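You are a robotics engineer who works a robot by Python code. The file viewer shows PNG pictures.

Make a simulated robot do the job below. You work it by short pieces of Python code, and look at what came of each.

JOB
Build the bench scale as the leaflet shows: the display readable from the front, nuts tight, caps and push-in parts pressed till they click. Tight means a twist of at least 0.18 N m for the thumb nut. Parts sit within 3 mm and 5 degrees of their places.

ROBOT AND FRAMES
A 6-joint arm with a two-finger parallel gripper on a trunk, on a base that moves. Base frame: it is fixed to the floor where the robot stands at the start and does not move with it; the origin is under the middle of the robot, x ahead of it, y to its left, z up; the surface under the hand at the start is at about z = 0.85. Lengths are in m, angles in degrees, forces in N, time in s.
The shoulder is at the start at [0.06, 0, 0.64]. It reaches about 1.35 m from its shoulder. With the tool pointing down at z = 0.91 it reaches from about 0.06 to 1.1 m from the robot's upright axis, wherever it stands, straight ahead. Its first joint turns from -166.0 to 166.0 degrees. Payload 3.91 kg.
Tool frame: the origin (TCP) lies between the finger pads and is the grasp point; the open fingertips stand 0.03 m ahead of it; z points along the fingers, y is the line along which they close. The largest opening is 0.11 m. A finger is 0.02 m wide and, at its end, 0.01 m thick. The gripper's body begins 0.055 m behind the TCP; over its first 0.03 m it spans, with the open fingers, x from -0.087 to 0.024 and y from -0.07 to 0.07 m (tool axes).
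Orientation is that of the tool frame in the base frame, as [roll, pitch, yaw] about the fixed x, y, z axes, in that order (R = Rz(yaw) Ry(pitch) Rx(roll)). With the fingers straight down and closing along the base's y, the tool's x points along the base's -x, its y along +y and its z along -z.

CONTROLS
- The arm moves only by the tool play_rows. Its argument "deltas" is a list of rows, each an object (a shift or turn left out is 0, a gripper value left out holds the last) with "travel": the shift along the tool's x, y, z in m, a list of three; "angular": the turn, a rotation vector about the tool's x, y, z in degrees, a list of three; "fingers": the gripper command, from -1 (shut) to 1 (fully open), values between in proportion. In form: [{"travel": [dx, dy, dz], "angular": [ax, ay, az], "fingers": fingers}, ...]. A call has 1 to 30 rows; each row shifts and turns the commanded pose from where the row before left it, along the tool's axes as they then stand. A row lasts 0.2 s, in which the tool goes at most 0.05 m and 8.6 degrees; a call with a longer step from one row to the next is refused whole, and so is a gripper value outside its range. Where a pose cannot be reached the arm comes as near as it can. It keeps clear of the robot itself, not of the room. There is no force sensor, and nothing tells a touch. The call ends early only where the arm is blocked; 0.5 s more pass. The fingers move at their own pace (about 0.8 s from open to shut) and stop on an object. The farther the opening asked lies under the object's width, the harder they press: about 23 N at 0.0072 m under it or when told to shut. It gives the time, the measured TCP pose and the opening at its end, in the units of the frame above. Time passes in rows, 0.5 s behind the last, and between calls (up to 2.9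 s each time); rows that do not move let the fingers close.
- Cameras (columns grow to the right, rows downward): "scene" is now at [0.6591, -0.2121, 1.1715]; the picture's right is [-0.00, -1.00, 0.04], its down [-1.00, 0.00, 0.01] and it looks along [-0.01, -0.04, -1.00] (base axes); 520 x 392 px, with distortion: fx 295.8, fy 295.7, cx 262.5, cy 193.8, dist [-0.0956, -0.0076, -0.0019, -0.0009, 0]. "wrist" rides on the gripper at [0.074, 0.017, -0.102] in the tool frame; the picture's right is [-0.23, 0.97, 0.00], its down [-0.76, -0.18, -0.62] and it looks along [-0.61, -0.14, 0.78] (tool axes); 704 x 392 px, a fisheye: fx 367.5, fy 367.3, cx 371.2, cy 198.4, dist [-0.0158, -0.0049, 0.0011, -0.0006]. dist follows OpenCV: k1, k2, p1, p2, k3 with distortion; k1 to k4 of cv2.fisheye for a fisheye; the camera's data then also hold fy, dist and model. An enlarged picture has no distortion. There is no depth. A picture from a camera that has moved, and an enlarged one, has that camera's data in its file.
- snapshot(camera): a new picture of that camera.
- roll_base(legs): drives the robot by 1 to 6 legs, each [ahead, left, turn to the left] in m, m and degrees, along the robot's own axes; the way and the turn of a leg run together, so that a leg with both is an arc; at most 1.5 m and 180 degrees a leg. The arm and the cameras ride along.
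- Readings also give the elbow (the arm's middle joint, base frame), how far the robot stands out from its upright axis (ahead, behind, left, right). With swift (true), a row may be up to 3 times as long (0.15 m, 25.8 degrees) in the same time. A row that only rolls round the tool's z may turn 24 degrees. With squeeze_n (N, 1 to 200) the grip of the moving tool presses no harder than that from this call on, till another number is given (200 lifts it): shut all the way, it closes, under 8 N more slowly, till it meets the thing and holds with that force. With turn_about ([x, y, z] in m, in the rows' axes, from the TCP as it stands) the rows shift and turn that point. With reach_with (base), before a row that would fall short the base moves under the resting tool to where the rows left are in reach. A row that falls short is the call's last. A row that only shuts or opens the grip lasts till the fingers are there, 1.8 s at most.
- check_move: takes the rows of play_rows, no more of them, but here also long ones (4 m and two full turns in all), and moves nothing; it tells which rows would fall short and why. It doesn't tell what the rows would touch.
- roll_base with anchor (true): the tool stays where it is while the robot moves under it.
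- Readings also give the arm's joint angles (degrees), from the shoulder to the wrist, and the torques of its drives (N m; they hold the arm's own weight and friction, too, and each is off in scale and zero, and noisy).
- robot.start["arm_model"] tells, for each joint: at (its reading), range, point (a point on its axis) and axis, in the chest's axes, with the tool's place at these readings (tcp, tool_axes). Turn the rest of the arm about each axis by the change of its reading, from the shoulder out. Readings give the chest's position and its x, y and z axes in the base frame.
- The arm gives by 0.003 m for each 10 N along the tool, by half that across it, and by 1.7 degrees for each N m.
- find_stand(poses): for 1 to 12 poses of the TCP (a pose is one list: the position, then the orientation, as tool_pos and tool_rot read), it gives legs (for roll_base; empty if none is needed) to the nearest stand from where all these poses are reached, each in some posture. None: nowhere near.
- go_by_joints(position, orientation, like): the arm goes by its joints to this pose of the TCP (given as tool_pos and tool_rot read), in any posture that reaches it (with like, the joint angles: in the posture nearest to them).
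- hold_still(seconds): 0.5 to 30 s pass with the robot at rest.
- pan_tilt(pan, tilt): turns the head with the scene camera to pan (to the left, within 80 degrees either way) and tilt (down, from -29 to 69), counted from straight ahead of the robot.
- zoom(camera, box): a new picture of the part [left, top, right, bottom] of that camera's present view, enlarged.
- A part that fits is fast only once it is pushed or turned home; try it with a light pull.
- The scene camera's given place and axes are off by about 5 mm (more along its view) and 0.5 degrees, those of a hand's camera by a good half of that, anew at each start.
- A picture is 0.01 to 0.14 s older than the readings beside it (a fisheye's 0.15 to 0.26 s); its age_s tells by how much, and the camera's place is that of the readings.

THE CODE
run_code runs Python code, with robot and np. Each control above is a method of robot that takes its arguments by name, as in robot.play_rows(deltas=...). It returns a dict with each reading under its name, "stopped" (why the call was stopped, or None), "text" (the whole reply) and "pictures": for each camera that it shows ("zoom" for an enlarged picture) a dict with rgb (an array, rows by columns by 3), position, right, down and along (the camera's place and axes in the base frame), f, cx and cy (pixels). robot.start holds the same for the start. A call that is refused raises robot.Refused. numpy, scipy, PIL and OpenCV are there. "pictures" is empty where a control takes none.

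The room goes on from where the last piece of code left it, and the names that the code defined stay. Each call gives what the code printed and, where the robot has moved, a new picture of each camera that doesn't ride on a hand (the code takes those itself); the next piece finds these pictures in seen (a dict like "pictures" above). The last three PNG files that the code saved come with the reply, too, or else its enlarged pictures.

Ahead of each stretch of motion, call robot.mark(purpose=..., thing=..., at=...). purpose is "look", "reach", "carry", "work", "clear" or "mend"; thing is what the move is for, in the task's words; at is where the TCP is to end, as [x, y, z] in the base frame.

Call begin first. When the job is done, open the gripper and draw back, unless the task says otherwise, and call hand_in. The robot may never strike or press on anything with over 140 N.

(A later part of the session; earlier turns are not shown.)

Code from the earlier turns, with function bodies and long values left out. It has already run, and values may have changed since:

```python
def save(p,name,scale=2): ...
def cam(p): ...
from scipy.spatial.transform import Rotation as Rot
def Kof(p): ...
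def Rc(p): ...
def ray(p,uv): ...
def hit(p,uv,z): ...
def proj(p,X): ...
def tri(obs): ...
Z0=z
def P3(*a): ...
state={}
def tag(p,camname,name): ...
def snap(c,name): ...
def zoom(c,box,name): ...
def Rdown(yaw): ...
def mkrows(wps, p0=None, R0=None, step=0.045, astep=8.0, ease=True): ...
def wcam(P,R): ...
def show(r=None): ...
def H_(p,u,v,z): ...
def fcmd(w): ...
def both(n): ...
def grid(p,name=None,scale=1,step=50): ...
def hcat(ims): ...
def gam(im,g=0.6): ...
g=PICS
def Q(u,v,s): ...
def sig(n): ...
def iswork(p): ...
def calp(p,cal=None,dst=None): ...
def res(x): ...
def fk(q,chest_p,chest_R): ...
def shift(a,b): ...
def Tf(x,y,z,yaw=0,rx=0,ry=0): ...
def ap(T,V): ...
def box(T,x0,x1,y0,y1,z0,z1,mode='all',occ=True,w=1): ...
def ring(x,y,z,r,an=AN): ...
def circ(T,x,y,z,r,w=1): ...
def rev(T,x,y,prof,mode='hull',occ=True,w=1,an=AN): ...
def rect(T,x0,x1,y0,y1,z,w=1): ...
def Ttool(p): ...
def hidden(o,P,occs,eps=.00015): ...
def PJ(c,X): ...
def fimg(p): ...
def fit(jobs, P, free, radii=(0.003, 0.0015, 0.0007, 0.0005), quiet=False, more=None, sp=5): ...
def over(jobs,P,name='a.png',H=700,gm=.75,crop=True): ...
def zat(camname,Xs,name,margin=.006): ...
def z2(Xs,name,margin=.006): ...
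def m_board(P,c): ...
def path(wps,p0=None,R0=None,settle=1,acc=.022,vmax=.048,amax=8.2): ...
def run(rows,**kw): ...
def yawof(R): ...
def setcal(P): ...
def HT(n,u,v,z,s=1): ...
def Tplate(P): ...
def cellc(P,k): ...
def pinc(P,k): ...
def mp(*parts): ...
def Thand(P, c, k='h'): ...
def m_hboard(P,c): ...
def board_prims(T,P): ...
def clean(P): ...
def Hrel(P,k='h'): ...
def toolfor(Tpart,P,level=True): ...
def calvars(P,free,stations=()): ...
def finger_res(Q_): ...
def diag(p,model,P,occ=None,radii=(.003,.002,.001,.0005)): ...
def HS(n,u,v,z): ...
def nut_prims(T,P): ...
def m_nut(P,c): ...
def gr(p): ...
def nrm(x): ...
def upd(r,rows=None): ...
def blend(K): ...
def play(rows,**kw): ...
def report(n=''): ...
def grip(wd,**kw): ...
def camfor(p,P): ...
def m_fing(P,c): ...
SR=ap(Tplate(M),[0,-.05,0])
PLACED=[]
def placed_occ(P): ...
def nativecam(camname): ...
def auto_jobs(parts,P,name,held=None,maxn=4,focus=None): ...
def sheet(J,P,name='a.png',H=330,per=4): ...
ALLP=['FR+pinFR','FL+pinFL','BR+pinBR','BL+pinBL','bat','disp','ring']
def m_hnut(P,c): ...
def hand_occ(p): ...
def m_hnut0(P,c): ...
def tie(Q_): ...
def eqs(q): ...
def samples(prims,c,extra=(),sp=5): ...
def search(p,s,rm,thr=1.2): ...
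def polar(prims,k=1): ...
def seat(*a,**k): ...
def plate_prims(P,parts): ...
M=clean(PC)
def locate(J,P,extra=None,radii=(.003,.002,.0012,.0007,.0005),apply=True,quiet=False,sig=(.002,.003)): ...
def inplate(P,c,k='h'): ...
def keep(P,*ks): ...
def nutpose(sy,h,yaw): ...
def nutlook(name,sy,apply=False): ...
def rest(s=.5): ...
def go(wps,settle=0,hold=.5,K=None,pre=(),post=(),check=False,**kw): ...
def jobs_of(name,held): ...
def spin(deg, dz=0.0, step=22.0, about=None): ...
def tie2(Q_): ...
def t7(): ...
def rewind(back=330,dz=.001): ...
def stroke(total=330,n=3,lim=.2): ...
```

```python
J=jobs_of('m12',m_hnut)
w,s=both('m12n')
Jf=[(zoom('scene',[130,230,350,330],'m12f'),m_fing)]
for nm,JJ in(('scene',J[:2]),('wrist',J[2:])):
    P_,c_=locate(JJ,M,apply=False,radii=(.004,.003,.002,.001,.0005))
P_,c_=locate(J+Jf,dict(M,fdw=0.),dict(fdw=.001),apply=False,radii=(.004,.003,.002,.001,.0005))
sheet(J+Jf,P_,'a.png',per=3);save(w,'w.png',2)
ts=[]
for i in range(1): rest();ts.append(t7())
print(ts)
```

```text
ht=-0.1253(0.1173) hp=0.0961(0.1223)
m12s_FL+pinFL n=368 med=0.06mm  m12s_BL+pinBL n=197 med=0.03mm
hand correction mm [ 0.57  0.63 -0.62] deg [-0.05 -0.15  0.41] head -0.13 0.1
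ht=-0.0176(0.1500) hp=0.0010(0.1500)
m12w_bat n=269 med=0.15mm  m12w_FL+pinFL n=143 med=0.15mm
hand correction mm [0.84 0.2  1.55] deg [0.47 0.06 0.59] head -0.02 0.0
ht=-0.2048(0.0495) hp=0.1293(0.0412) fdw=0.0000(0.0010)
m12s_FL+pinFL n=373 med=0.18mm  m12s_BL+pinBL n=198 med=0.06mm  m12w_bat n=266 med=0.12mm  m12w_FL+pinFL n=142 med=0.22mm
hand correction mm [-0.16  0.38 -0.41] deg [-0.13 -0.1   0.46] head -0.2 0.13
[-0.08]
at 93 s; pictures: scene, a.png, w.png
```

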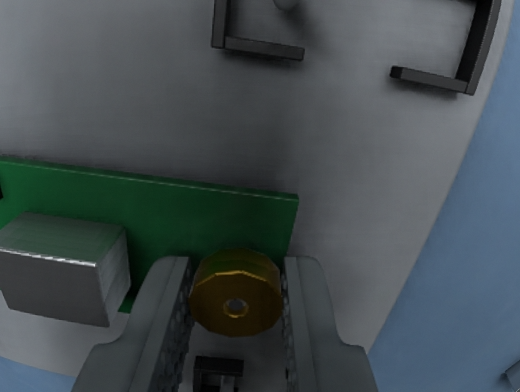

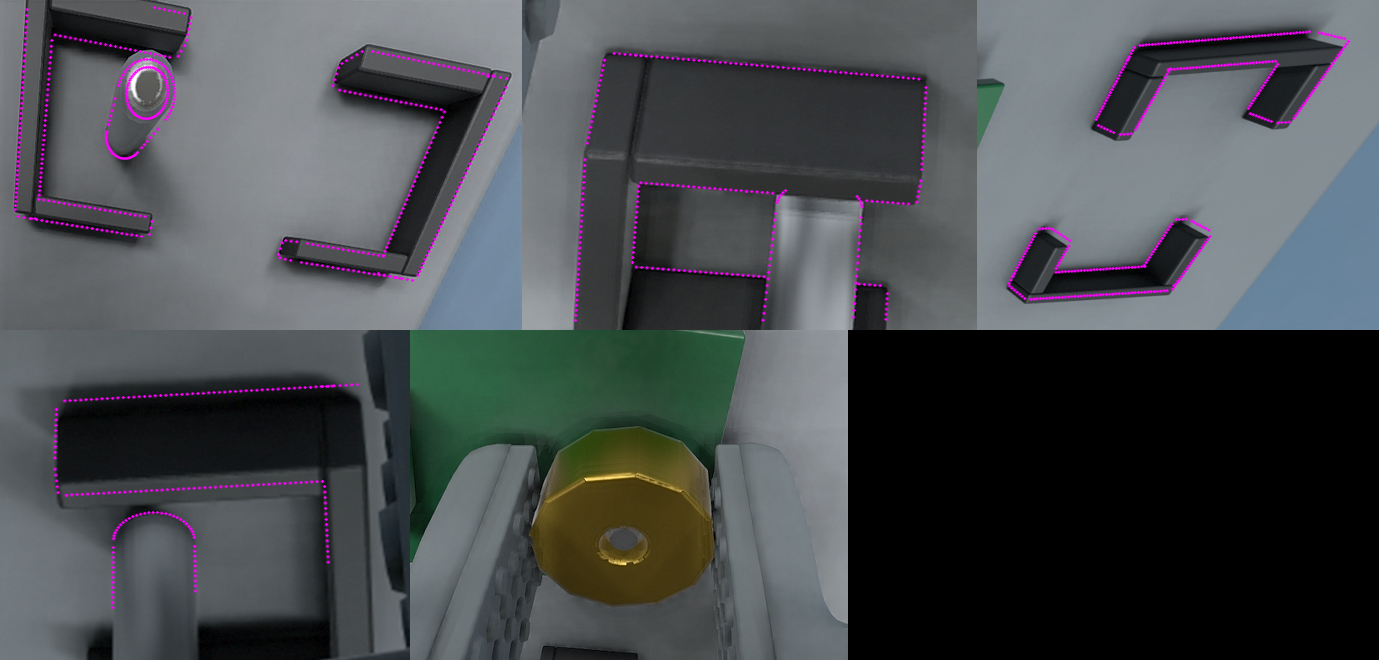

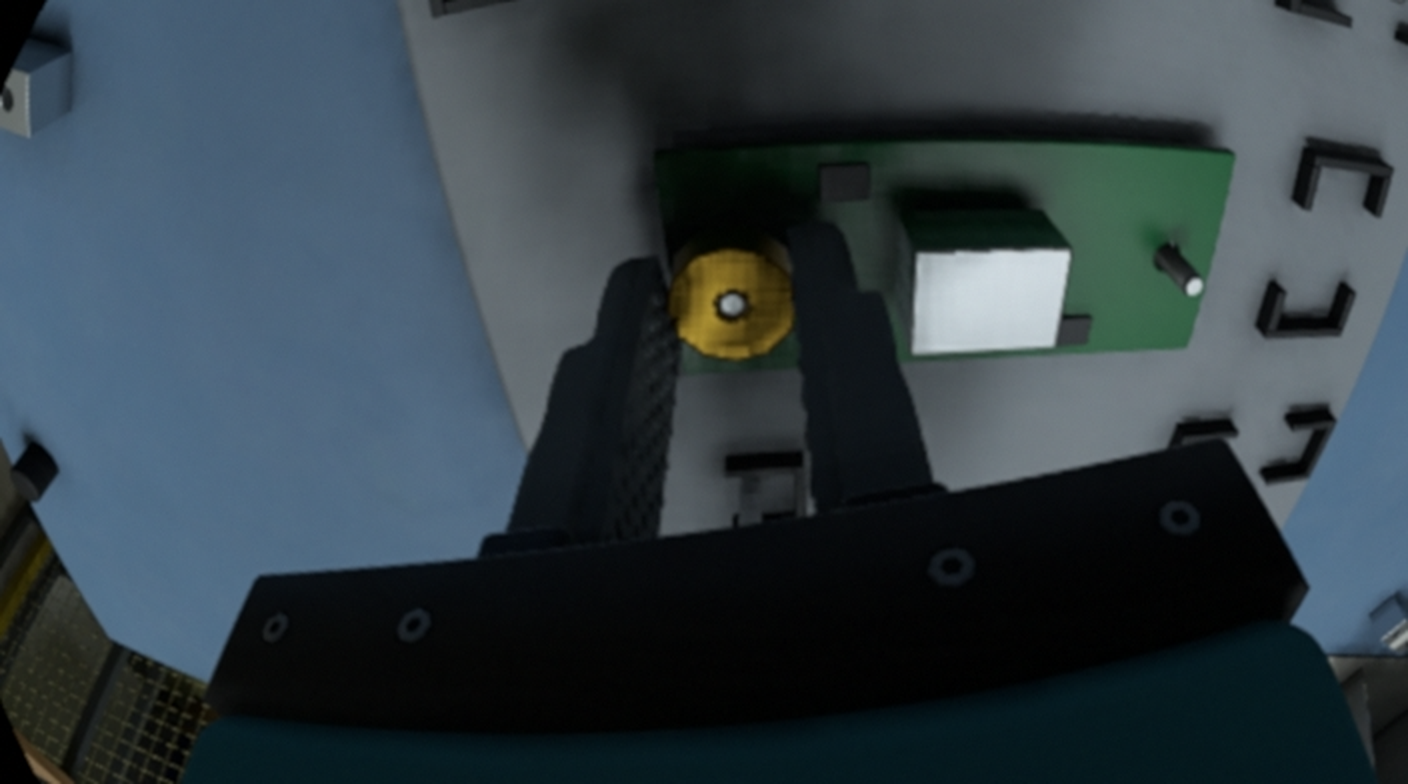

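```python
s6=open('lib6.py').read().split('def polar')[0]
s6=s6.replace("sc=np.where(pk,np.sqrt(G[:,1:-1])*","sc=np.where(pk,G[:,1:-1]**np.where(pol>0,1.,.5)*")
s6=s6.replace("occs=[eqs(q) for q in list(prims)+list(extra)+hand_occ(c) if q['occ']]","occs=[eqs(q) for q in list(prims)+list(extra)+([] if prims[0].get('free') else hand_occ(c)) if q['occ']]")
open('lib6b.py','w').write(s6);exec(s6)
def m_fing(P,c):
    T=Ttool(c);o=[]
    for s in(1,-1):
        y=s*(c['w']/2+.0009);x=.0096
        V=ap(T,[[-x,y+s*.0012,.03],[-x,y+s*.0034,.03]])
        o.append(dict(V=V,E=[(0,1)],occ=False,w=2,free=True))
    return o
RAD=(.003,.003,.003,.002,.0015,.001,.0007,.0005)
locate.__defaults__=(None,RAD,True,False,(.002,.003))
def head_from_fingers(p,P):
    Q_=fit([(p,m_fing)],dict(P,ht=0.),dict(ht=.3),radii=(.001,.0007,.0005),quiet=True,sp=2);return Q_['ht'],Q_
for n in('m2','m4','m5','m6','m7','m8','m9','m10','m11','m12'):
    J=jobs_of(n,m_hnut);Jh=[(g[n+'zs'],m_hnut),(g[n+'zw'],m_hnut)]
    if n in('m2','m4','m5','m6'): M_=dict(M,hz=-.022)
    else: M_=dict(M,hz=-.02)
    P,c=locate(J+Jh,M_,dict(hx=.002,hy=.0005,hz=.003,hyaw=10),apply=False,quiet=True)
    print(n,'nut',*inplate(P,c),'finger tilt',round(head_from_fingers(g[n+'zs'],P)[0],2))
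sheet(J+Jh,P,'a.png',per=3)
```

```text
hand correction mm [-0.66 -0.55  0.59] deg [ 0.12 -0.09 -0.14] head 0.04 0.14
m2 nut [-0.0005  0.0495  0.0362] [ -0.14   0.04 155.45] finger tilt 0.12
hand correction mm [-0.16  0.04  2.99] deg [ 0.09 -0.04 -0.14] head 0.03 0.13
m4 nut [-0.0001  0.05    0.0289] [ -0.1    0.01 155.08] finger tilt 0.12
hand correction mm [ 0.12 -0.07  2.54] deg [-0.02  0.03  0.12] head -0.11 -0.06
m5 nut [0.0002 0.0499 0.0285] [-0.01  0.03  5.27] finger tilt -0.01
hand correction mm [-0.02  0.1   1.95] deg [-0.3  -0.04  0.19] head 0.01 0.19
m6 nut [0.0001 0.05   0.0277] [   0.3    -0.02 -171.96] finger tilt 0.08
hand correction mm [ 0.42  0.45 -0.17] deg [-0.26  0.12 -0.16] head -0.02 -0.01
m7 nut [0.0001 0.0501 0.0276] [-0.07  0.28 46.13] finger tilt 0.06
hand correction mm [-0.1   0.24 -0.79] deg [-0.27 -0.11 -0.3 ] head -0.0 0.18
m8 nut [0.0001 0.05   0.0268] [   0.28    0.08 -177.48] finger tilt 0.09
hand correction mm [-0.3   0.3  -0.66] deg [-0.19  0.06 -0.32] head 0.02 0.16
m9 nut [0.0001 0.0501 0.026 ] [   0.16   -0.11 -168.99] finger tilt 0.09
hand correction mm [ 0.31  0.55 -0.52] deg [-0.2   0.08 -0.05] head 0.02 0.01
m10 nut [0.0001 0.0501 0.0261] [ 0.05  0.21 78.23] finger tilt 0.1
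hand correction mm [-0.16  0.22 -1.12] deg [-0.21 -0.04 -0.01] head -0.05 0.17
m11 nut [0.0001 0.05   0.0252] [   0.21   -0.02 -169.59] finger tilt 0.08
hand correction mm [ 1.02  0.36 -0.38] deg [-0.07 -0.25  0.4 ] head 0.01 0.2
m12 nut [0.0001 0.05   0.0246] [   0.14    0.22 -166.73] finger tilt 0.08
at 93 s; pictures: a.png
```

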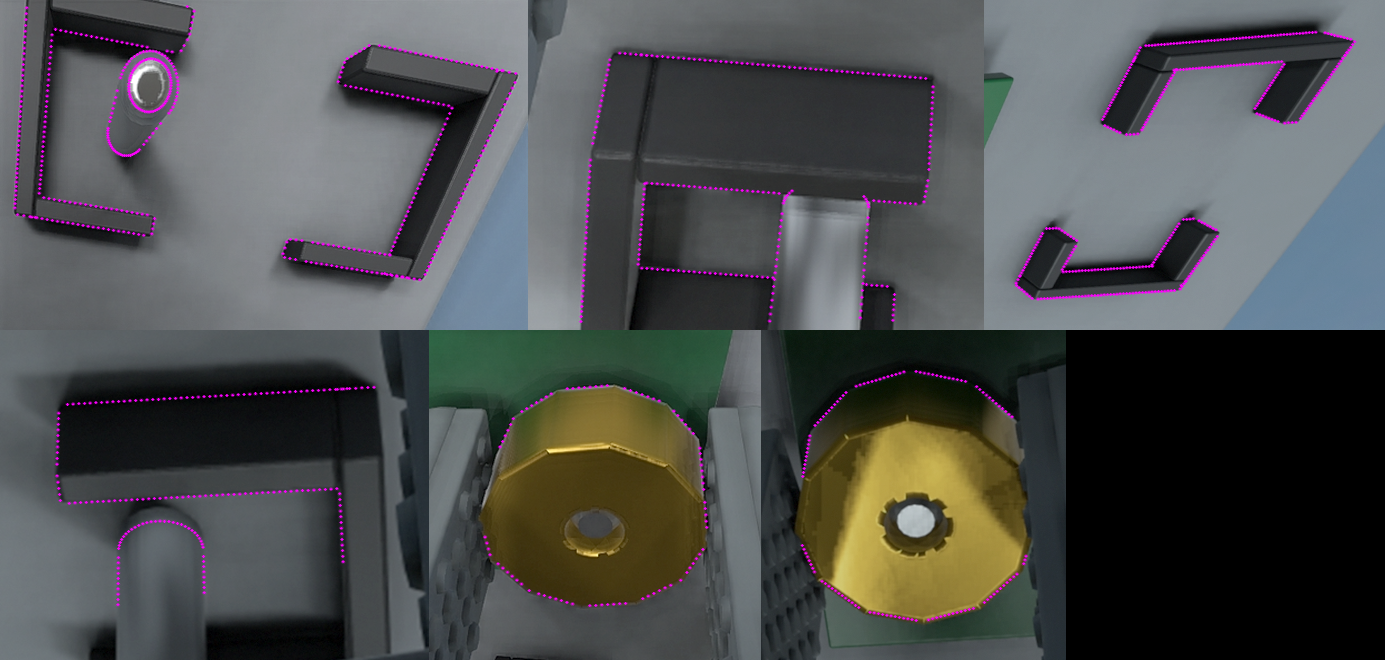

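```python
M.update(ht=0.,hp=.1,hx=-.001)
def rewind(back=330,dz=.001,sq=200):
    grip(.033);spin(-back,step=23.6,dz=dz);grip(-1,squeeze_n=sq)
rewind(328,dz=0.)
def lag(): return Rot.from_matrix(state['rR']@state['R'].T).as_rotvec(degrees=True)[2]
for i in range(3):
    spin(30);report()
    if t7()+.07>.22: break
rest();report()
P,c=nutlook('m13',.05)
```

```text
t 94.2 grip cmd [ 0.7566 -0.0553  0.9049] yaw -168.0 read-cmd mm [ 0.2 -0.4  0.1] deg [-0.06 -0.22  0.1 ] w 0.0328 q [4.5, 10.6, 0.0, 94.7, -0.1, 74.3, 163.5] tq [1.02, -32.52, -0.2, -20.39, -0.13, 0.1, -0.06]
t 98.2 grip cmd [ 0.7566 -0.0547  0.9049] yaw 160.0 read-cmd mm [ 1.2 -0.9 -0.6] deg [-0.1  -0.28  0.3 ] w 0.0234 q [4.4, 10.6, 0.0, 94.8, -0.1, 74.0, -164.7] tq [-0.32, -32.54, -0.43, -21.19, 0.18, -0.22, -0.02]
t 99.3  cmd [ 0.7569 -0.0543  0.9049] yaw 130.0 read-cmd mm [ 0.3  0.9 -1.2] deg [-0.15 -0.13  0.5 ] w 0.0249 q [4.3, 10.6, 0.0, 94.8, -0.2, 74.2, -134.7] tq [-1.54, -33.68, -0.19, -21.34, 0.87, -0.39, 0.03]
t 100.3  cmd [ 0.7574 -0.0541  0.9049] yaw 100.0 read-cmd mm [0.4 0.4 0.3] deg [-0.18 -0.13  0.8 ] w 0.0236 q [4.3, 10.7, 0.0, 94.7, -0.2, 74.3, -105.2] tq [0.06, -33.9, -0.25, -21.4, 0.42, -0.19, 0.29]
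t 100.8  cmd [ 0.7574 -0.0541  0.9049] yaw 100.0 read-cmd mm [0.4 0.4 0.3] deg [-0.18 -0.13  0.7 ] w 0.0236 q [4.3, 10.7, 0.0, 94.7, -0.2, 74.2, -105.0] tq [0.4, -33.64, -0.01, -21.17, 0.27, 0.13, 0.28]
ht=0.0417(0.0154) hp=0.0395(0.0103) hx=-0.0018(0.0002) hy=-0.0000(0.0001) hz=-0.0199(0.0001) hyaw=-1.7517(1.9117) hry=0.5036(1.0049)
m13s_BL+pinBL n=307 med=0.05mm  m13s_FL+pinFL n=301 med=0.06mm  m13s_disp n=112 med=0.07mm  m13w_disp n=334 med=0.05mm  m13w_FL+pinFL n=501 med=0.06mm  m13w_BL+pinBL n=450 med=0.04mm  m13zs n=44 med=0.06mm  m13zw n=69 med=0.07mm
hand correction mm [-0.08  1.11 -0.2 ] deg [-0.23 -0.17  0.75] head 0.04 0.04
nut in plate [-0.0001  0.0501  0.025 ] [-0.13  0.76 94.85]
at 101 s; pictures: scene, a.png
```

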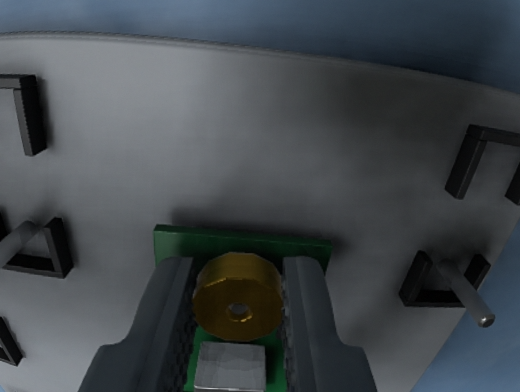

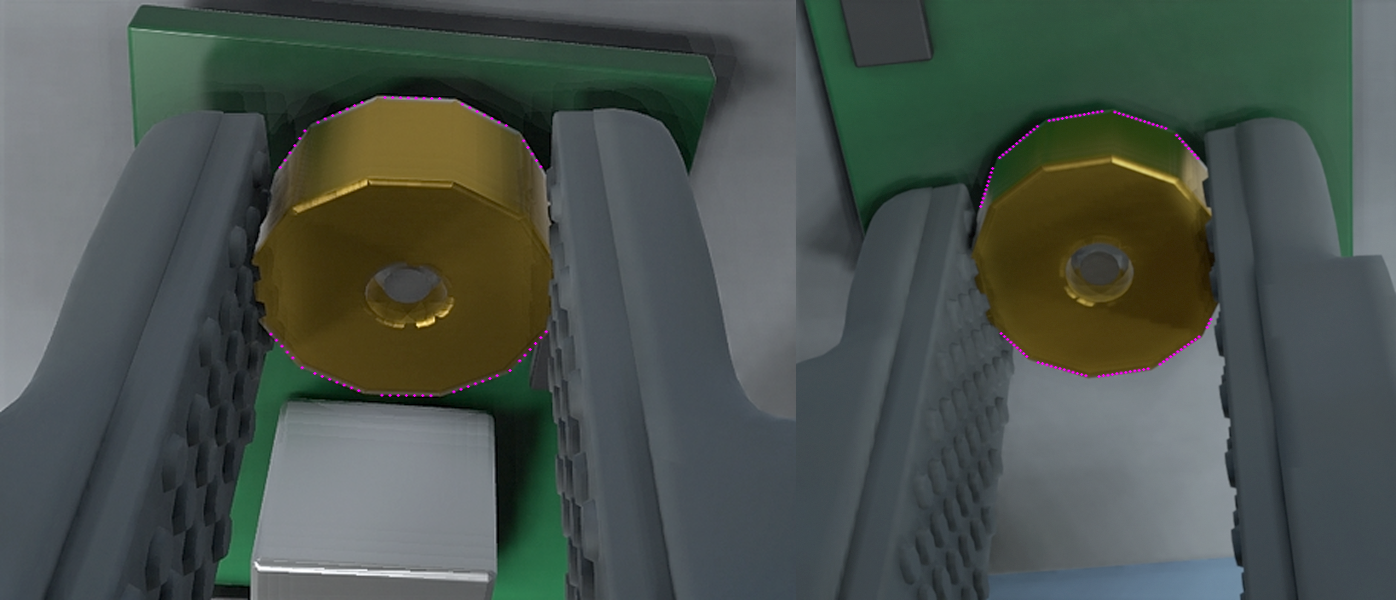

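```python
robot.mark(purpose='clear',thing='thumb nut',at=(state['p']+[0,0,.05]).tolist())
grip(.034)
PLACED.append(lambda P:[rev(Tplate(P),0,.05,[(.013,.015),(.013,.025)],'none')])
N2=np.array([1.0015,.0903,.94]);R=Rdown(91)
robot.mark(purpose='reach',thing='thumb nut',at=[1.0015,.0903,.888])
go([dict(p=state['p']+[0,0,.055],v=.03,r=.025),dict(p=N2,R=R,f=.045)],check=True)
a,b=z2([[1.0015,.0903,.86]],'n3z',.025);Jn=[(a,m_nut),(b,m_nut)]
Pn=dict(M,x=1.0015,y=.0903,z=.866,yaw=91,_z=.866)
Pn=clean(fit(Jn,Pn,dict(x=.003,y=.003,z=.002,yaw=8,ht=.05,hp=.15),radii=RAD))
over(Jn,Pn,H=500)
```

```text
t 101.3 grip cmd [ 0.7574 -0.0541  0.9049] yaw 100.0 read-cmd mm [1.  0.6 0.8] deg [-0.08 -0.12  0.2 ] w 0.0335 q [4.4, 10.7, 0.0, 94.6, -0.1, 74.4, -104.5] tq [1.25, -31.99, 0.2, -20.03, 0.05, 0.01, -0.04]
t 104.9 rows 9 cmd [1.0015 0.0903 0.94  ] yaw 91.0 read-cmd mm [ 1.1  1.5 -0.5] deg [-0.2 -0.2  0.3] w 0.0447 q [-5.6, 37.2, 0.0, 50.5, -0.2, 91.8, -85.8] tq [0.2, -55.1, -0.22, -19.94, 0.06, -0.01, -0.07]
x=1.0009(0.0001) y=0.0900(0.0001) z=0.8644(0.0002) yaw=91.6114(1.1774) ht=0.0182(0.0444) hp=0.0220(0.0255)
n3zs n=102 med=0.04mm  n3zw n=196 med=0.05mm
at 105 s; pictures: scene, a.png
```

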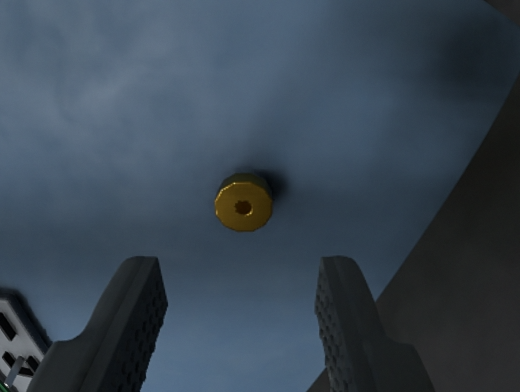

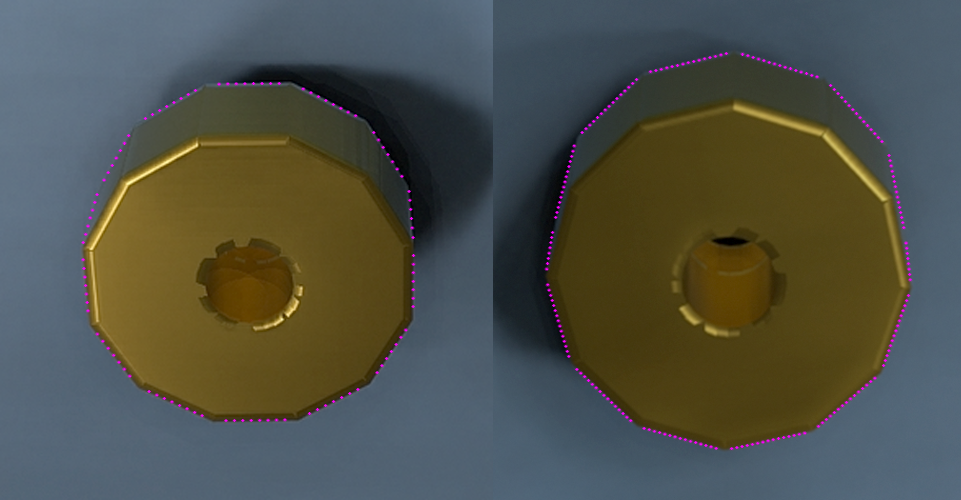

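```python
G=np.array([Pn['x'],Pn['y'],Pn['z']+.021]);R=Rdown(Pn['yaw'])
go([dict(p=G+[0,0,.025],R=R,f=.042),dict(p=G,v=.015)],hold=0,K=0)
grip(-1)
M.update(hx=0.,hy=0.,hz=-.021,hyaw=0.,hrx=0.,hry=0.)
P1,R1=nutpose(-.05,.048,154)
robot.mark(purpose='carry',thing='thumb nut',at=[SR[0],SR[1],.91])
go([dict(p=state['p']+[0,0,.06],v=.03,r=.025),dict(p=P1+[0,0,.025],R=R1),dict(p=P1,v=.02)],check=True)
def nutlook(name,sy,apply=False):
    X=Thand(M,dict(tp=state['p'],tR=state['R']))[:3,3];a,b=z2([X],name+'z',.028);Jh=[(a,m_hnut),(b,m_hnut)]
    Jp=auto_jobs(ALLP,M,name,m_hnut,maxn=3)
    P,c=locate(Jp+Jh,M,dict(hx=.002,hy=.0005,hz=.003,hyaw=10),apply=apply)
    print('nut in plate',*inplate(P,c));sheet(Jh+Jp,P,'a.png');return P,c
P,c=nutlook('r0',-.05,True)
```

```text
t 106.3 rows 4 cmd [1.0009 0.09   0.8854] yaw 91.6 read-cmd mm [-0.6  1.   1.7] deg [-0.2  -0.11 -0.31] w 0.0415 q [-5.5, 36.5, 0.0, 57.3, -0.2, 85.8, -85.8] tq [0.13, -55.15, -0.31, -20.23, 0.11, -0.05, 0.0]
t 106.9 grip cmd [1.0009 0.09   0.8854] yaw 91.6 read-cmd mm [-0.6  0.5  1.2] deg [-0.3  -0.01 -0.11] w 0.0239 q [-5.5, 36.5, 0.0, 57.3, -0.2, 85.8, -86.0] tq [1.16, -54.08, -0.11, -20.75, 0.07, 0.11, -0.09]
t 111.1 rows 12 cmd [ 0.765  -0.1546  0.9289] yaw 154.0 read-cmd mm [ 0.6 -0.5  0.3] deg [ 0.31 -0.04 -0.1 ] w 0.0239 q [12.5, 12.5, 0.0, 89.7, 0.3, 77.6, -166.4] tq [0.88, -34.5, 0.05, -20.21, -0.04, 0.07, 0.01]
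ht=0.0548(0.0127) hp=0.1187(0.0101) hx=0.0003(0.0001) hy=0.0000(0.0001) hz=-0.0214(0.0001) hyaw=-1.2115(2.3724)
r0s_FR+pinFR n=356 med=0.04mm  r0s_bat n=120 med=0.02mm  r0s_BL+pinBL n=245 med=0.04mm  r0w_bat n=296 med=0.04mm  r0w_FR+pinFR n=412 med=0.06mm  r0w_BL+pinBL n=466 med=0.03mm  r0zs n=44 med=0.08mm  r0zw n=70 med=0.07mm
hand correction mm [-0.17 -0.16 -0.18] deg [ 0.08 -0.01 -0.12] head 0.05 0.12
nut in plate [-0.0003 -0.0501  0.0475] [ -0.17  -0.06 148.5 ]
at 111 s; pictures: scene, a.png
```

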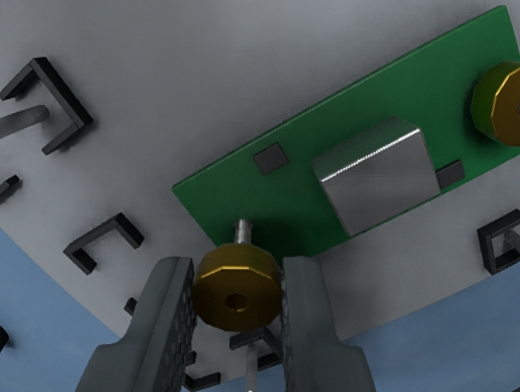

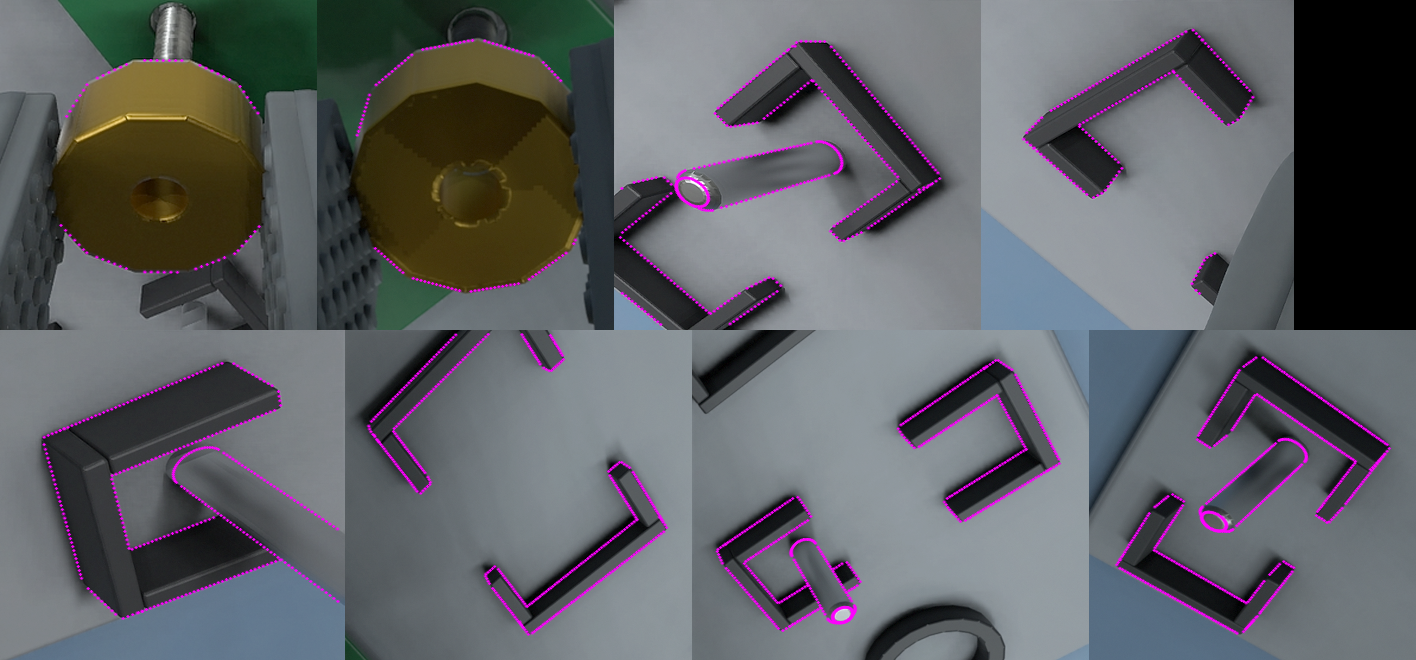

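```python
keep(P,'hx','hz');M['hyaw']=0.
P1,R1=nutpose(-.05,.042,154);P2,_=nutpose(-.05,.0265,154)
go([dict(p=P1,R=R1,v=.006,r=0),dict(p=P2,v=.006)],K=0,hold=0)
assert state['rp'][2]-state['p'][2]<.006
robot.mark(purpose='work',thing='thumb nut',at=[SR[0],SR[1],.906])
spin(332);rest();report()
P,c=nutlook('r1',-.05)
```

```text
t 112.3 rows 4 cmd [ 0.7653 -0.1547  0.9078] yaw 154.0 read-cmd mm [0.6 0.5 2.8] deg [-0.09 -0.18  0.2 ] w 0.0233 q [12.4, 12.7, 0.0, 91.4, 0.0, 75.6, -166.5] tq [0.24, -33.35, -0.22, -18.71, -0.23, 0.18, 0.04]
t 116.7  cmd [ 0.7654 -0.1546  0.9078] yaw -178.0 read-cmd mm [0.8 0.1 2.1] deg [-0.1  0.1  0.1] w 0.0232 q [12.3, 12.8, 0.0, 91.4, -0.1, 75.7, 165.5] tq [-3.08, -34.36, 0.06, -18.79, 0.75, 0.55, -0.08]
ht=0.0098(0.0215) hp=0.1615(0.0151) hx=0.0002(0.0001) hy=0.0001(0.0001) hz=-0.0217(0.0001) hyaw=-6.1544(2.4123)
r1s_FR+pinFR n=305 med=0.03mm  r1s_bat n=187 med=0.04mm  r1s_BR+pinBR n=30 med=0.09mm  r1w_BL+pinBL n=378 med=0.04mm  r1w_bat n=332 med=0.05mm  r1w_FR+pinFR n=149 med=0.04mm  r1zs n=44 med=0.09mm  r1zw n=65 med=0.06mm
hand correction mm [-0.12  0.12  1.63] deg [-0.12  0.02  0.26] head 0.01 0.16
nut in plate [ 0.     -0.05    0.0279] [  0.12  -0.01 171.96]
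at 117 s; pictures: scene, a.png
```

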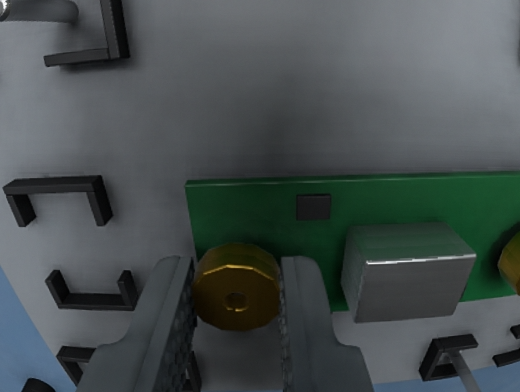

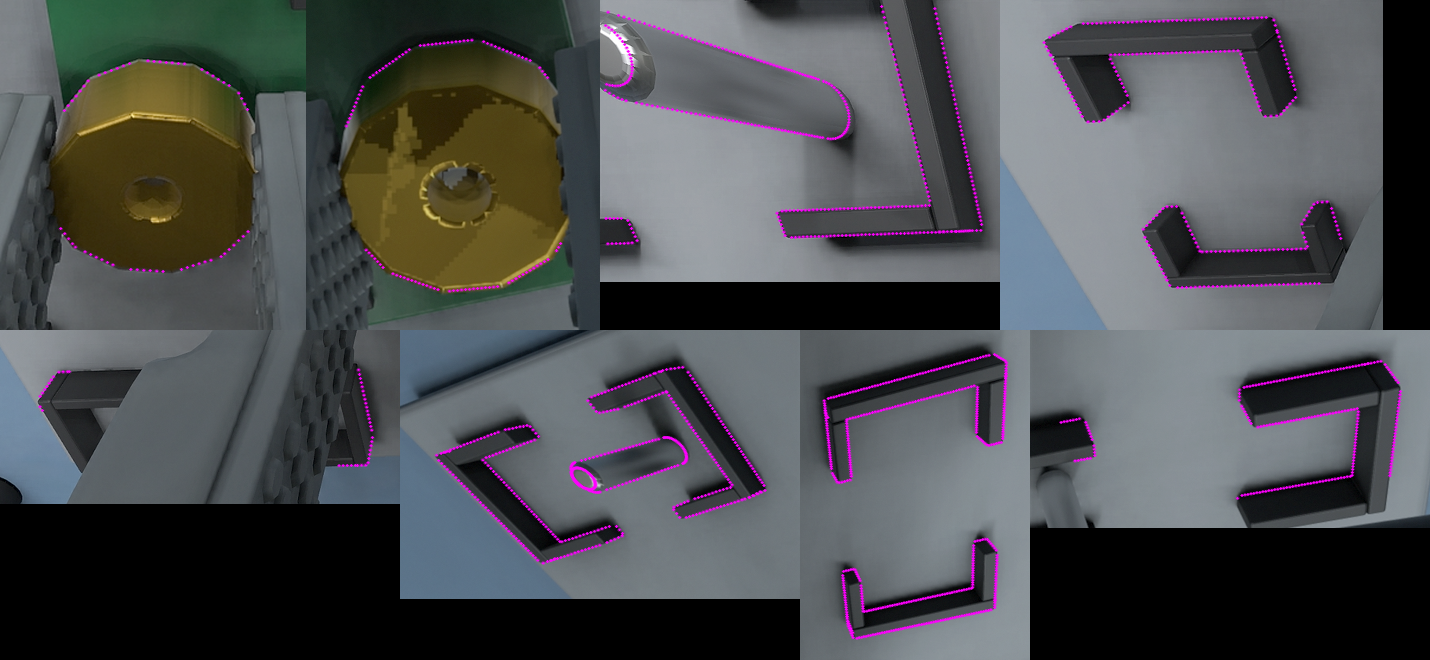

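```python
M['hx']=0.
for k in range(3):
    rewind(332,dz=0. if k==0 else .001)
    spin(332);report()
    if t7()+.07>.22: break
rest();report();M['hz']=-.02
P,c=nutlook('r2',-.05)
```

```text
t 117.4 grip cmd [ 0.7654 -0.1546  0.9078] yaw -178.0 read-cmd mm [1.4 1.4 2.1] deg [-0.01  0.2   0.1 ] w 0.0335 q [12.2, 12.8, 0.0, 91.5, -0.1, 75.7, 165.6] tq [1.06, -34.05, -0.63, -20.66, -0.05, 0.08, -0.07]
t 121.5 grip cmd [ 0.7654 -0.1546  0.9078] yaw 154.0 read-cmd mm [ 0.3  0.4 -0.3] deg [-0.45 -0.    0.1 ] w 0.0247 q [12.2, 12.7, 0.0, 91.6, -0.4, 75.3, -166.1] tq [-1.59, -34.15, 0.13, -20.0, 0.49, -0.09, -0.06]
t 125.4  cmd [ 0.7654 -0.1546  0.9078] yaw -178.0 read-cmd mm [-0.5 -1.3  0.5] deg [ 0.  -0.1  0.2] w 0.0248 q [12.3, 12.8, 0.0, 91.7, 0.0, 75.3, 165.4] tq [-0.69, -35.66, -0.21, -22.02, 0.41, -0.44, -0.12]
t 125.9 grip cmd [ 0.7654 -0.1546  0.9078] yaw -178.0 read-cmd mm [0.8 0.3 1.2] deg [-0.1 -0.  -0.1] w 0.0326 q [12.3, 12.8, 0.0, 91.6, 0.0, 75.5, 165.7] tq [0.71, -33.95, -0.28, -20.31, 0.04, 0.2, -0.1]
t 130.3 grip cmd [ 0.7654 -0.1546  0.9068] yaw 154.0 read-cmd mm [0.5 0.4 1.8] deg [-0.23  0.22  0.1 ] w 0.0248 q [12.3, 12.8, 0.0, 91.5, -0.2, 75.5, -166.3] tq [-0.19, -33.6, 0.07, -20.43, 0.33, -0.08, -0.1]
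t 134.2  cmd [ 0.7654 -0.1546  0.9068] yaw -178.0 read-cmd mm [-0.2 -0.3  2.1] deg [-0.2   0.09  0.3 ] w 0.0247 q [12.2, 12.8, 0.0, 91.6, -0.3, 75.4, 165.6] tq [-1.01, -33.06, -0.62, -20.65, 0.35, -0.25, -0.16]
t 134.7 grip cmd [ 0.7654 -0.1546  0.9068] yaw -178.0 read-cmd mm [0.4 1.2 0.9] deg [-0.31  0.19  0.  ] w 0.0325 q [12.2, 12.9, 0.0, 91.4, -0.2, 75.6, 165.8] tq [1.27, -35.23, -0.03, -20.3, -0.01, 0.11, -0.07]
t 139.1 grip cmd [ 0.7654 -0.1546  0.9058] yaw 154.0 read-cmd mm [ 0.8 -0.2  0.9] deg [-0.14  0.18 -0.2 ] w 0.0236 q [12.3, 12.9, 0.0, 91.6, -0.2, 75.4, -166.1] tq [-0.9, -34.99, -0.28, -21.22, 0.24, -0.04, -0.04]
t 143.0  cmd [ 0.7654 -0.1546  0.9058] yaw -178.0 read-cmd mm [0.2 0.1 0.8] deg [-0.   0.1 -0. ] w 0.0235 q [12.3, 12.8, 0.0, 91.8, -0.1, 75.2, 165.8] tq [-0.78, -37.86, 0.19, -22.15, 0.34, 0.26, -0.15]
t 143.5  cmd [ 0.7654 -0.1546  0.9058] yaw -178.0 read-cmd mm [0.2 0.1 0.8] deg [-0.   0.1 -0.1] w 0.0235 q [12.3, 12.8, 0.0, 91.8, -0.1, 75.2, 165.8] tq [-1.17, -38.41, -0.79, -22.69, 0.28, 0.31, -0.08]
ht=0.0124(0.0136) hp=0.1418(0.0111) hx=-0.0001(0.0001) hy=0.0001(0.0001) hz=-0.0204(0.0001) hyaw=-7.3623(2.4624)
r2s_FR+pinFR n=265 med=0.03mm  r2s_bat n=172 med=0.03mm  r2s_BL+pinBL n=335 med=0.06mm  r2w_BL+pinBL n=379 med=0.04mm  r2w_bat n=336 med=0.05mm  r2w_FR+pinFR n=117 med=0.03mm  r2zs n=42 med=0.11mm  r2zw n=68 med=0.08mm
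hand correction mm [-0.43  0.13 -0.49] deg [-0.16 -0.01 -0.11] head 0.01 0.14
nut in plate [ 0.     -0.05    0.0251] [  0.16   0.03 170.38]
at 143 s; pictures: scene, a.png
```

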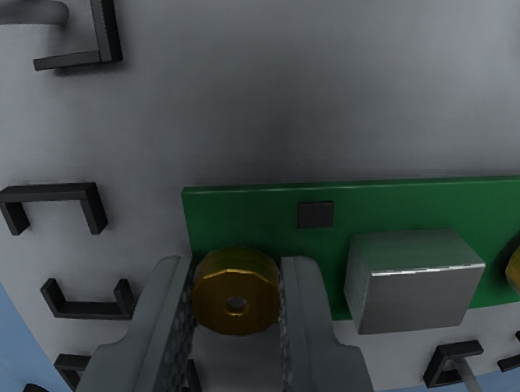

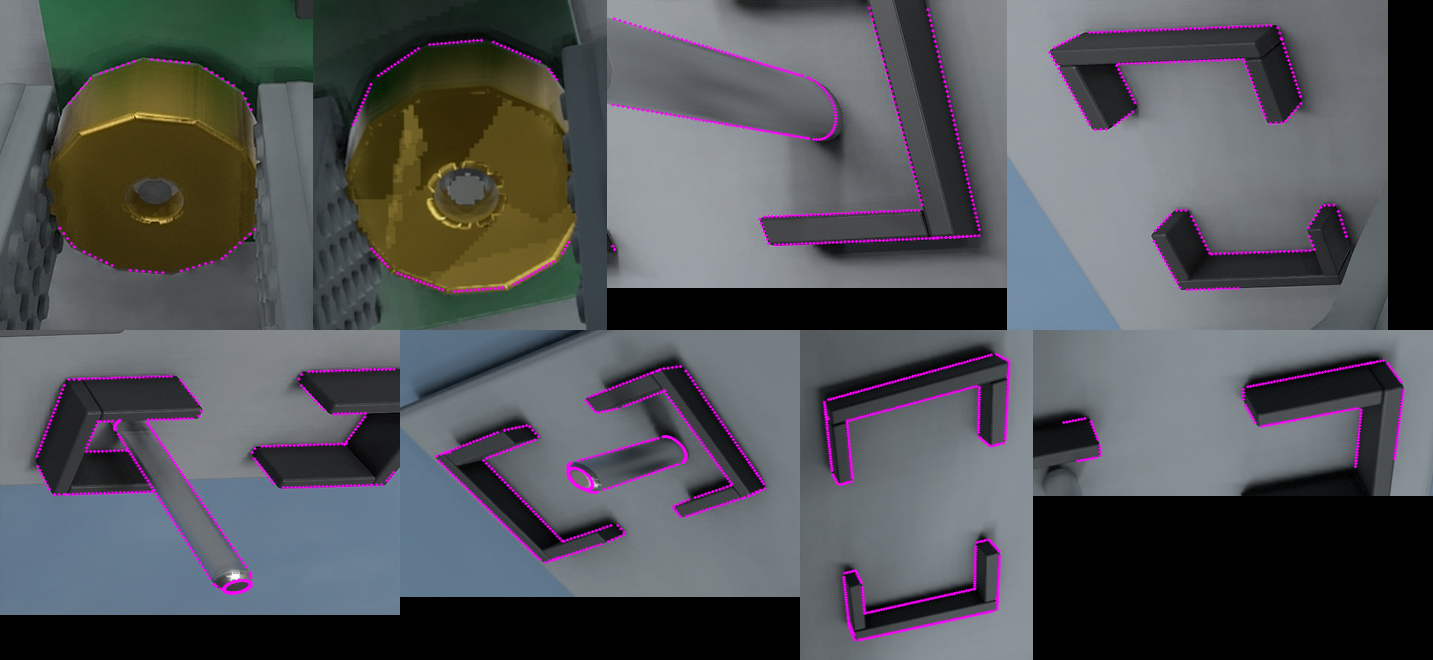

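```python
rewind(332,dz=.001)
spin(95);report()
for i in range(7):
    if t7()+.07>.27: break
    spin(22);report()
rest();report()
P,c=nutlook('r3',-.05)
```

```text
t 144.1 grip cmd [ 0.7654 -0.1546  0.9058] yaw -178.0 read-cmd mm [-0.2  3.   1.1] deg [-0.   0.1 -0.1] w 0.0334 q [12.2, 12.8, 0.0, 91.6, -0.1, 75.4, 165.9] tq [0.0, -34.42, 0.22, -20.72, -0.01, 0.18, -0.1]
t 148.4 grip cmd [ 0.7654 -0.1546  0.9048] yaw 154.0 read-cmd mm [-0.3  0.2  1.4] deg [-0.36 -0.05 -0.1 ] w 0.0247 q [12.2, 12.7, 0.0, 91.9, -0.3, 75.0, -166.0] tq [-0.43, -35.82, -0.41, -20.8, 0.21, -0.02, -0.05]
t 150.1  cmd [ 0.7654 -0.1546  0.9048] yaw 59.0 read-cmd mm [0.  0.3 1.1] deg [-0.22  0.02  0.3 ] w 0.0246 q [12.2, 12.8, 0.0, 91.8, -0.3, 75.1, -71.3] tq [-1.56, -33.88, 0.07, -20.08, 0.42, -0.29, -0.13]
t 150.9  cmd [ 0.7654 -0.1546  0.9048] yaw 37.0 read-cmd mm [0.1 1.  0.1] deg [-0.3  0.4  0.2] w 0.0246 q [12.2, 13.0, 0.0, 91.6, -0.3, 75.5, -49.3] tq [-2.05, -35.62, 0.07, -21.28, 0.55, -0.36, -0.14]
t 151.7  cmd [ 0.7654 -0.1546  0.9048] yaw 15.0 read-cmd mm [1.3 0.2 0.7] deg [-0.19 -0.05  0.3 ] w 0.0235 q [12.2, 12.9, 0.0, 91.7, -0.1, 75.1, -27.5] tq [0.38, -36.66, -0.36, -20.62, 0.01, 0.53, 0.0]
t 152.5  cmd [ 0.7654 -0.1546  0.9048] yaw -7.0 read-cmd mm [1.2 0.9 0.1] deg [-0.1   0.01  0.5 ] w 0.0236 q [12.3, 12.8, 0.0, 91.8, -0.1, 75.0, -5.8] tq [0.14, -35.59, -0.3, -19.09, 0.1, 0.48, 0.25]
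t 153.0  cmd [ 0.7654 -0.1546  0.9048] yaw -7.0 read-cmd mm [1.2 1.  0.1] deg [-0.11 -0.09 -0.  ] w 0.0236 q [12.3, 12.8, 0.0, 91.8, -0.2, 75.0, -5.4] tq [0.18, -35.11, -0.03, -18.61, 0.04, 0.23, 0.29]
ht=-0.1544(0.0177) hp=-0.0507(0.0140) hx=-0.0009(0.0001) hy=0.0001(0.0001) hz=-0.0206(0.0001) hyaw=8.7387(2.2158)
r3s_BR+pinBR n=249 med=0.08mm  r3s_bat n=190 med=0.07mm  r3s_FR+pinFR n=139 med=0.04mm  r3w_FR+pinFR n=423 med=0.06mm  r3w_bat n=209 med=0.05mm  r3w_BL+pinBL n=333 med=0.04mm  r3zs n=44 med=0.07mm  r3zw n=77 med=0.10mm
hand correction mm [ 0.57 -0.16  0.56] deg [-0.14 -0.2   0.18] head -0.15 -0.05
nut in plate [ 0.     -0.05    0.0249] [-0.14 -0.19 -2.23]
at 153 s; pictures: scene, a.png
```

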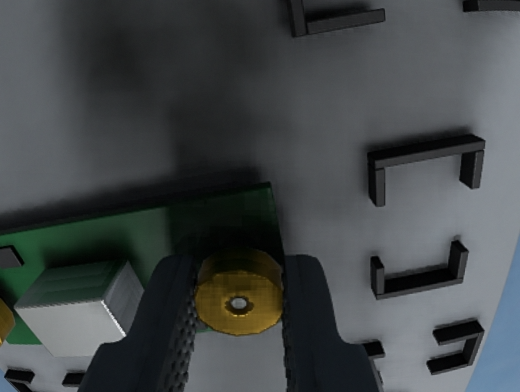

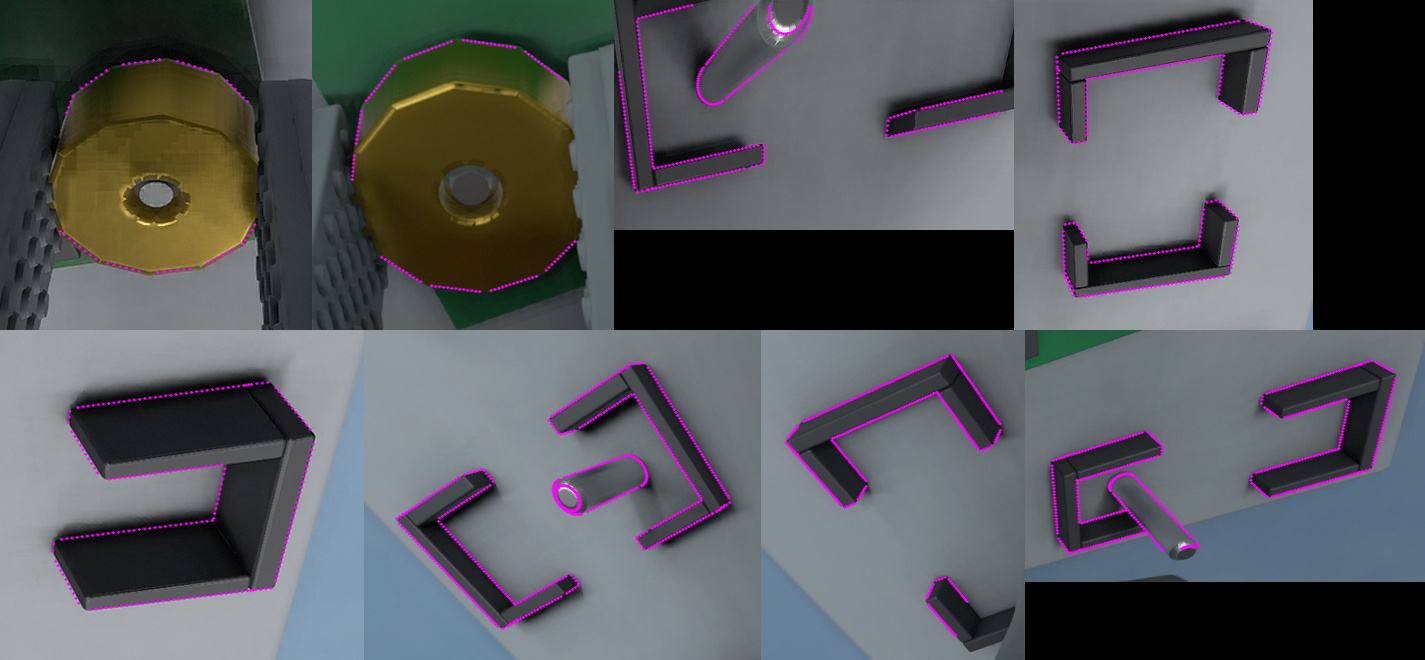

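```python
g['Z0']=dict(Z0,cam='wrist',tp=g['w0a']['tp'],tR=g['w0a']['tR'],head=None,name='Z0',w=.11,t=6.6)
def T_(obs): 
    X,e=tri([(calp(g[n]),Q(u,v,s)) for n,u,v,s in obs]);return X,[x.tolist() for x in e]
UV=np.array([[.955,-.297],[.297,.955]]);UV/=np.linalg.norm(UV[0])
for nm,obs in {'TL':[('W1',1057,385,2),('Z0',174,614,1),('S1',845,1172,3)],'TR':[('W1',509,553,2),('S1',1300,895,3)],'BL':[('W1',899,24,2),('Z0',479,243,1),('S5',150,41,1)],
  'baseA':[('S0',1215,950,3),('S1',378,668,3),('Z0',556,573,1),('s4_2',43,503,2)],'gusset foot':[('S1',553,703,3),('w0_0',583,234,1),('s4_2',353,665,2)],
  'plat NL':[('w0_0',533,351,1),('s4_2',711,543,2),('S1',655,625,3)],'plat NLb':[('w0_0',553,341,1),('s4_2',648,522,2)],'plat FL':[('S1',733,237,3),('w0_0',663,633,1)],'plat FR':[('S1',1004,386,3),('w0_0',260,608,1)],
  'rail top':[('w0_0',420,308,1),('s4_2',838,637,2)],
  'batt':[('S1',890,66,3),('W0',262,491,2),('W1',880,490,2)],'level':[('S1',700,94,3),('S3',1520,876,3),('W1',963,428,2)],
  }.items():
    X,e=T_(obs);print(nm,X,'uv',UV@X[:2],e)
save(g['w0_2'],'a.png',1.3);save(g['w1_2'],'b.png',1.3);save(g['S5'],'c.png',2)
```

```text
TL [ 0.4713 -0.3865  1.1148] uv [ 0.5648 -0.2291] [[0.1, -1.7], [3.3, 3.3], [2.8, 0.3]]
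TR [ 0.3348 -0.7843  1.1149] uv [ 0.5526 -0.6495] [[0.0, 0.2], [-0.2, 0.0]]
BL [ 0.3271 -0.3393  0.8545] uv [ 0.4131 -0.2268] [[-0.3, -1.0], [-1.4, 1.8], [-0.7, -0.4]]
baseA [ 0.5087 -0.3995  0.8514] uv [ 0.6044 -0.2304] [[-0.2, 0.1], [1.0, -0.1], [1.4, 0.2], [0.2, 1.0]]
gusset foot [ 0.473  -0.4742  0.8543] uv [ 0.5925 -0.3123] [[-0.4, -0.3], [-0.8, -0.1], [0.3, 0.9]]
plat NL [ 0.5109 -0.5082  0.8902] uv [ 0.6388 -0.3336] [[-1.4, -0.3], [1.1, -1.5], [-0.4, 0.2]]
plat NLb [ 0.5105 -0.5057  0.8777] uv [ 0.6376 -0.3313] [[-0.2, 0.1], [-0.3, -0.0]]
plat FL [ 0.6799 -0.5592  0.892 ] uv [ 0.8153 -0.3321] [[0.9, 0.3], [2.3, -0.5]]
plat FR [ 0.6074 -0.8023  0.8869] uv [ 0.8183 -0.5857] [[1.1, 0.2], [4.7, -1.6]]
rail top [ 0.4829 -0.5644  0.8711] uv [ 0.6287 -0.3955] [[-0.0, 0.0], [-0.1, -0.0]]
batt [ 0.7936 -0.7202  0.8489] uv [ 0.9717 -0.4521] [[0.0, -0.0], [0.0, -0.0], [0.0, -0.0]]
level [ 0.7468 -0.5642  0.8662] uv [ 0.8807 -0.317 ] [[1.5, -0.6], [0.6, -0.3], [0.3, -1.2]]
at 153 s; pictures: a.png, b.png, c.png
```

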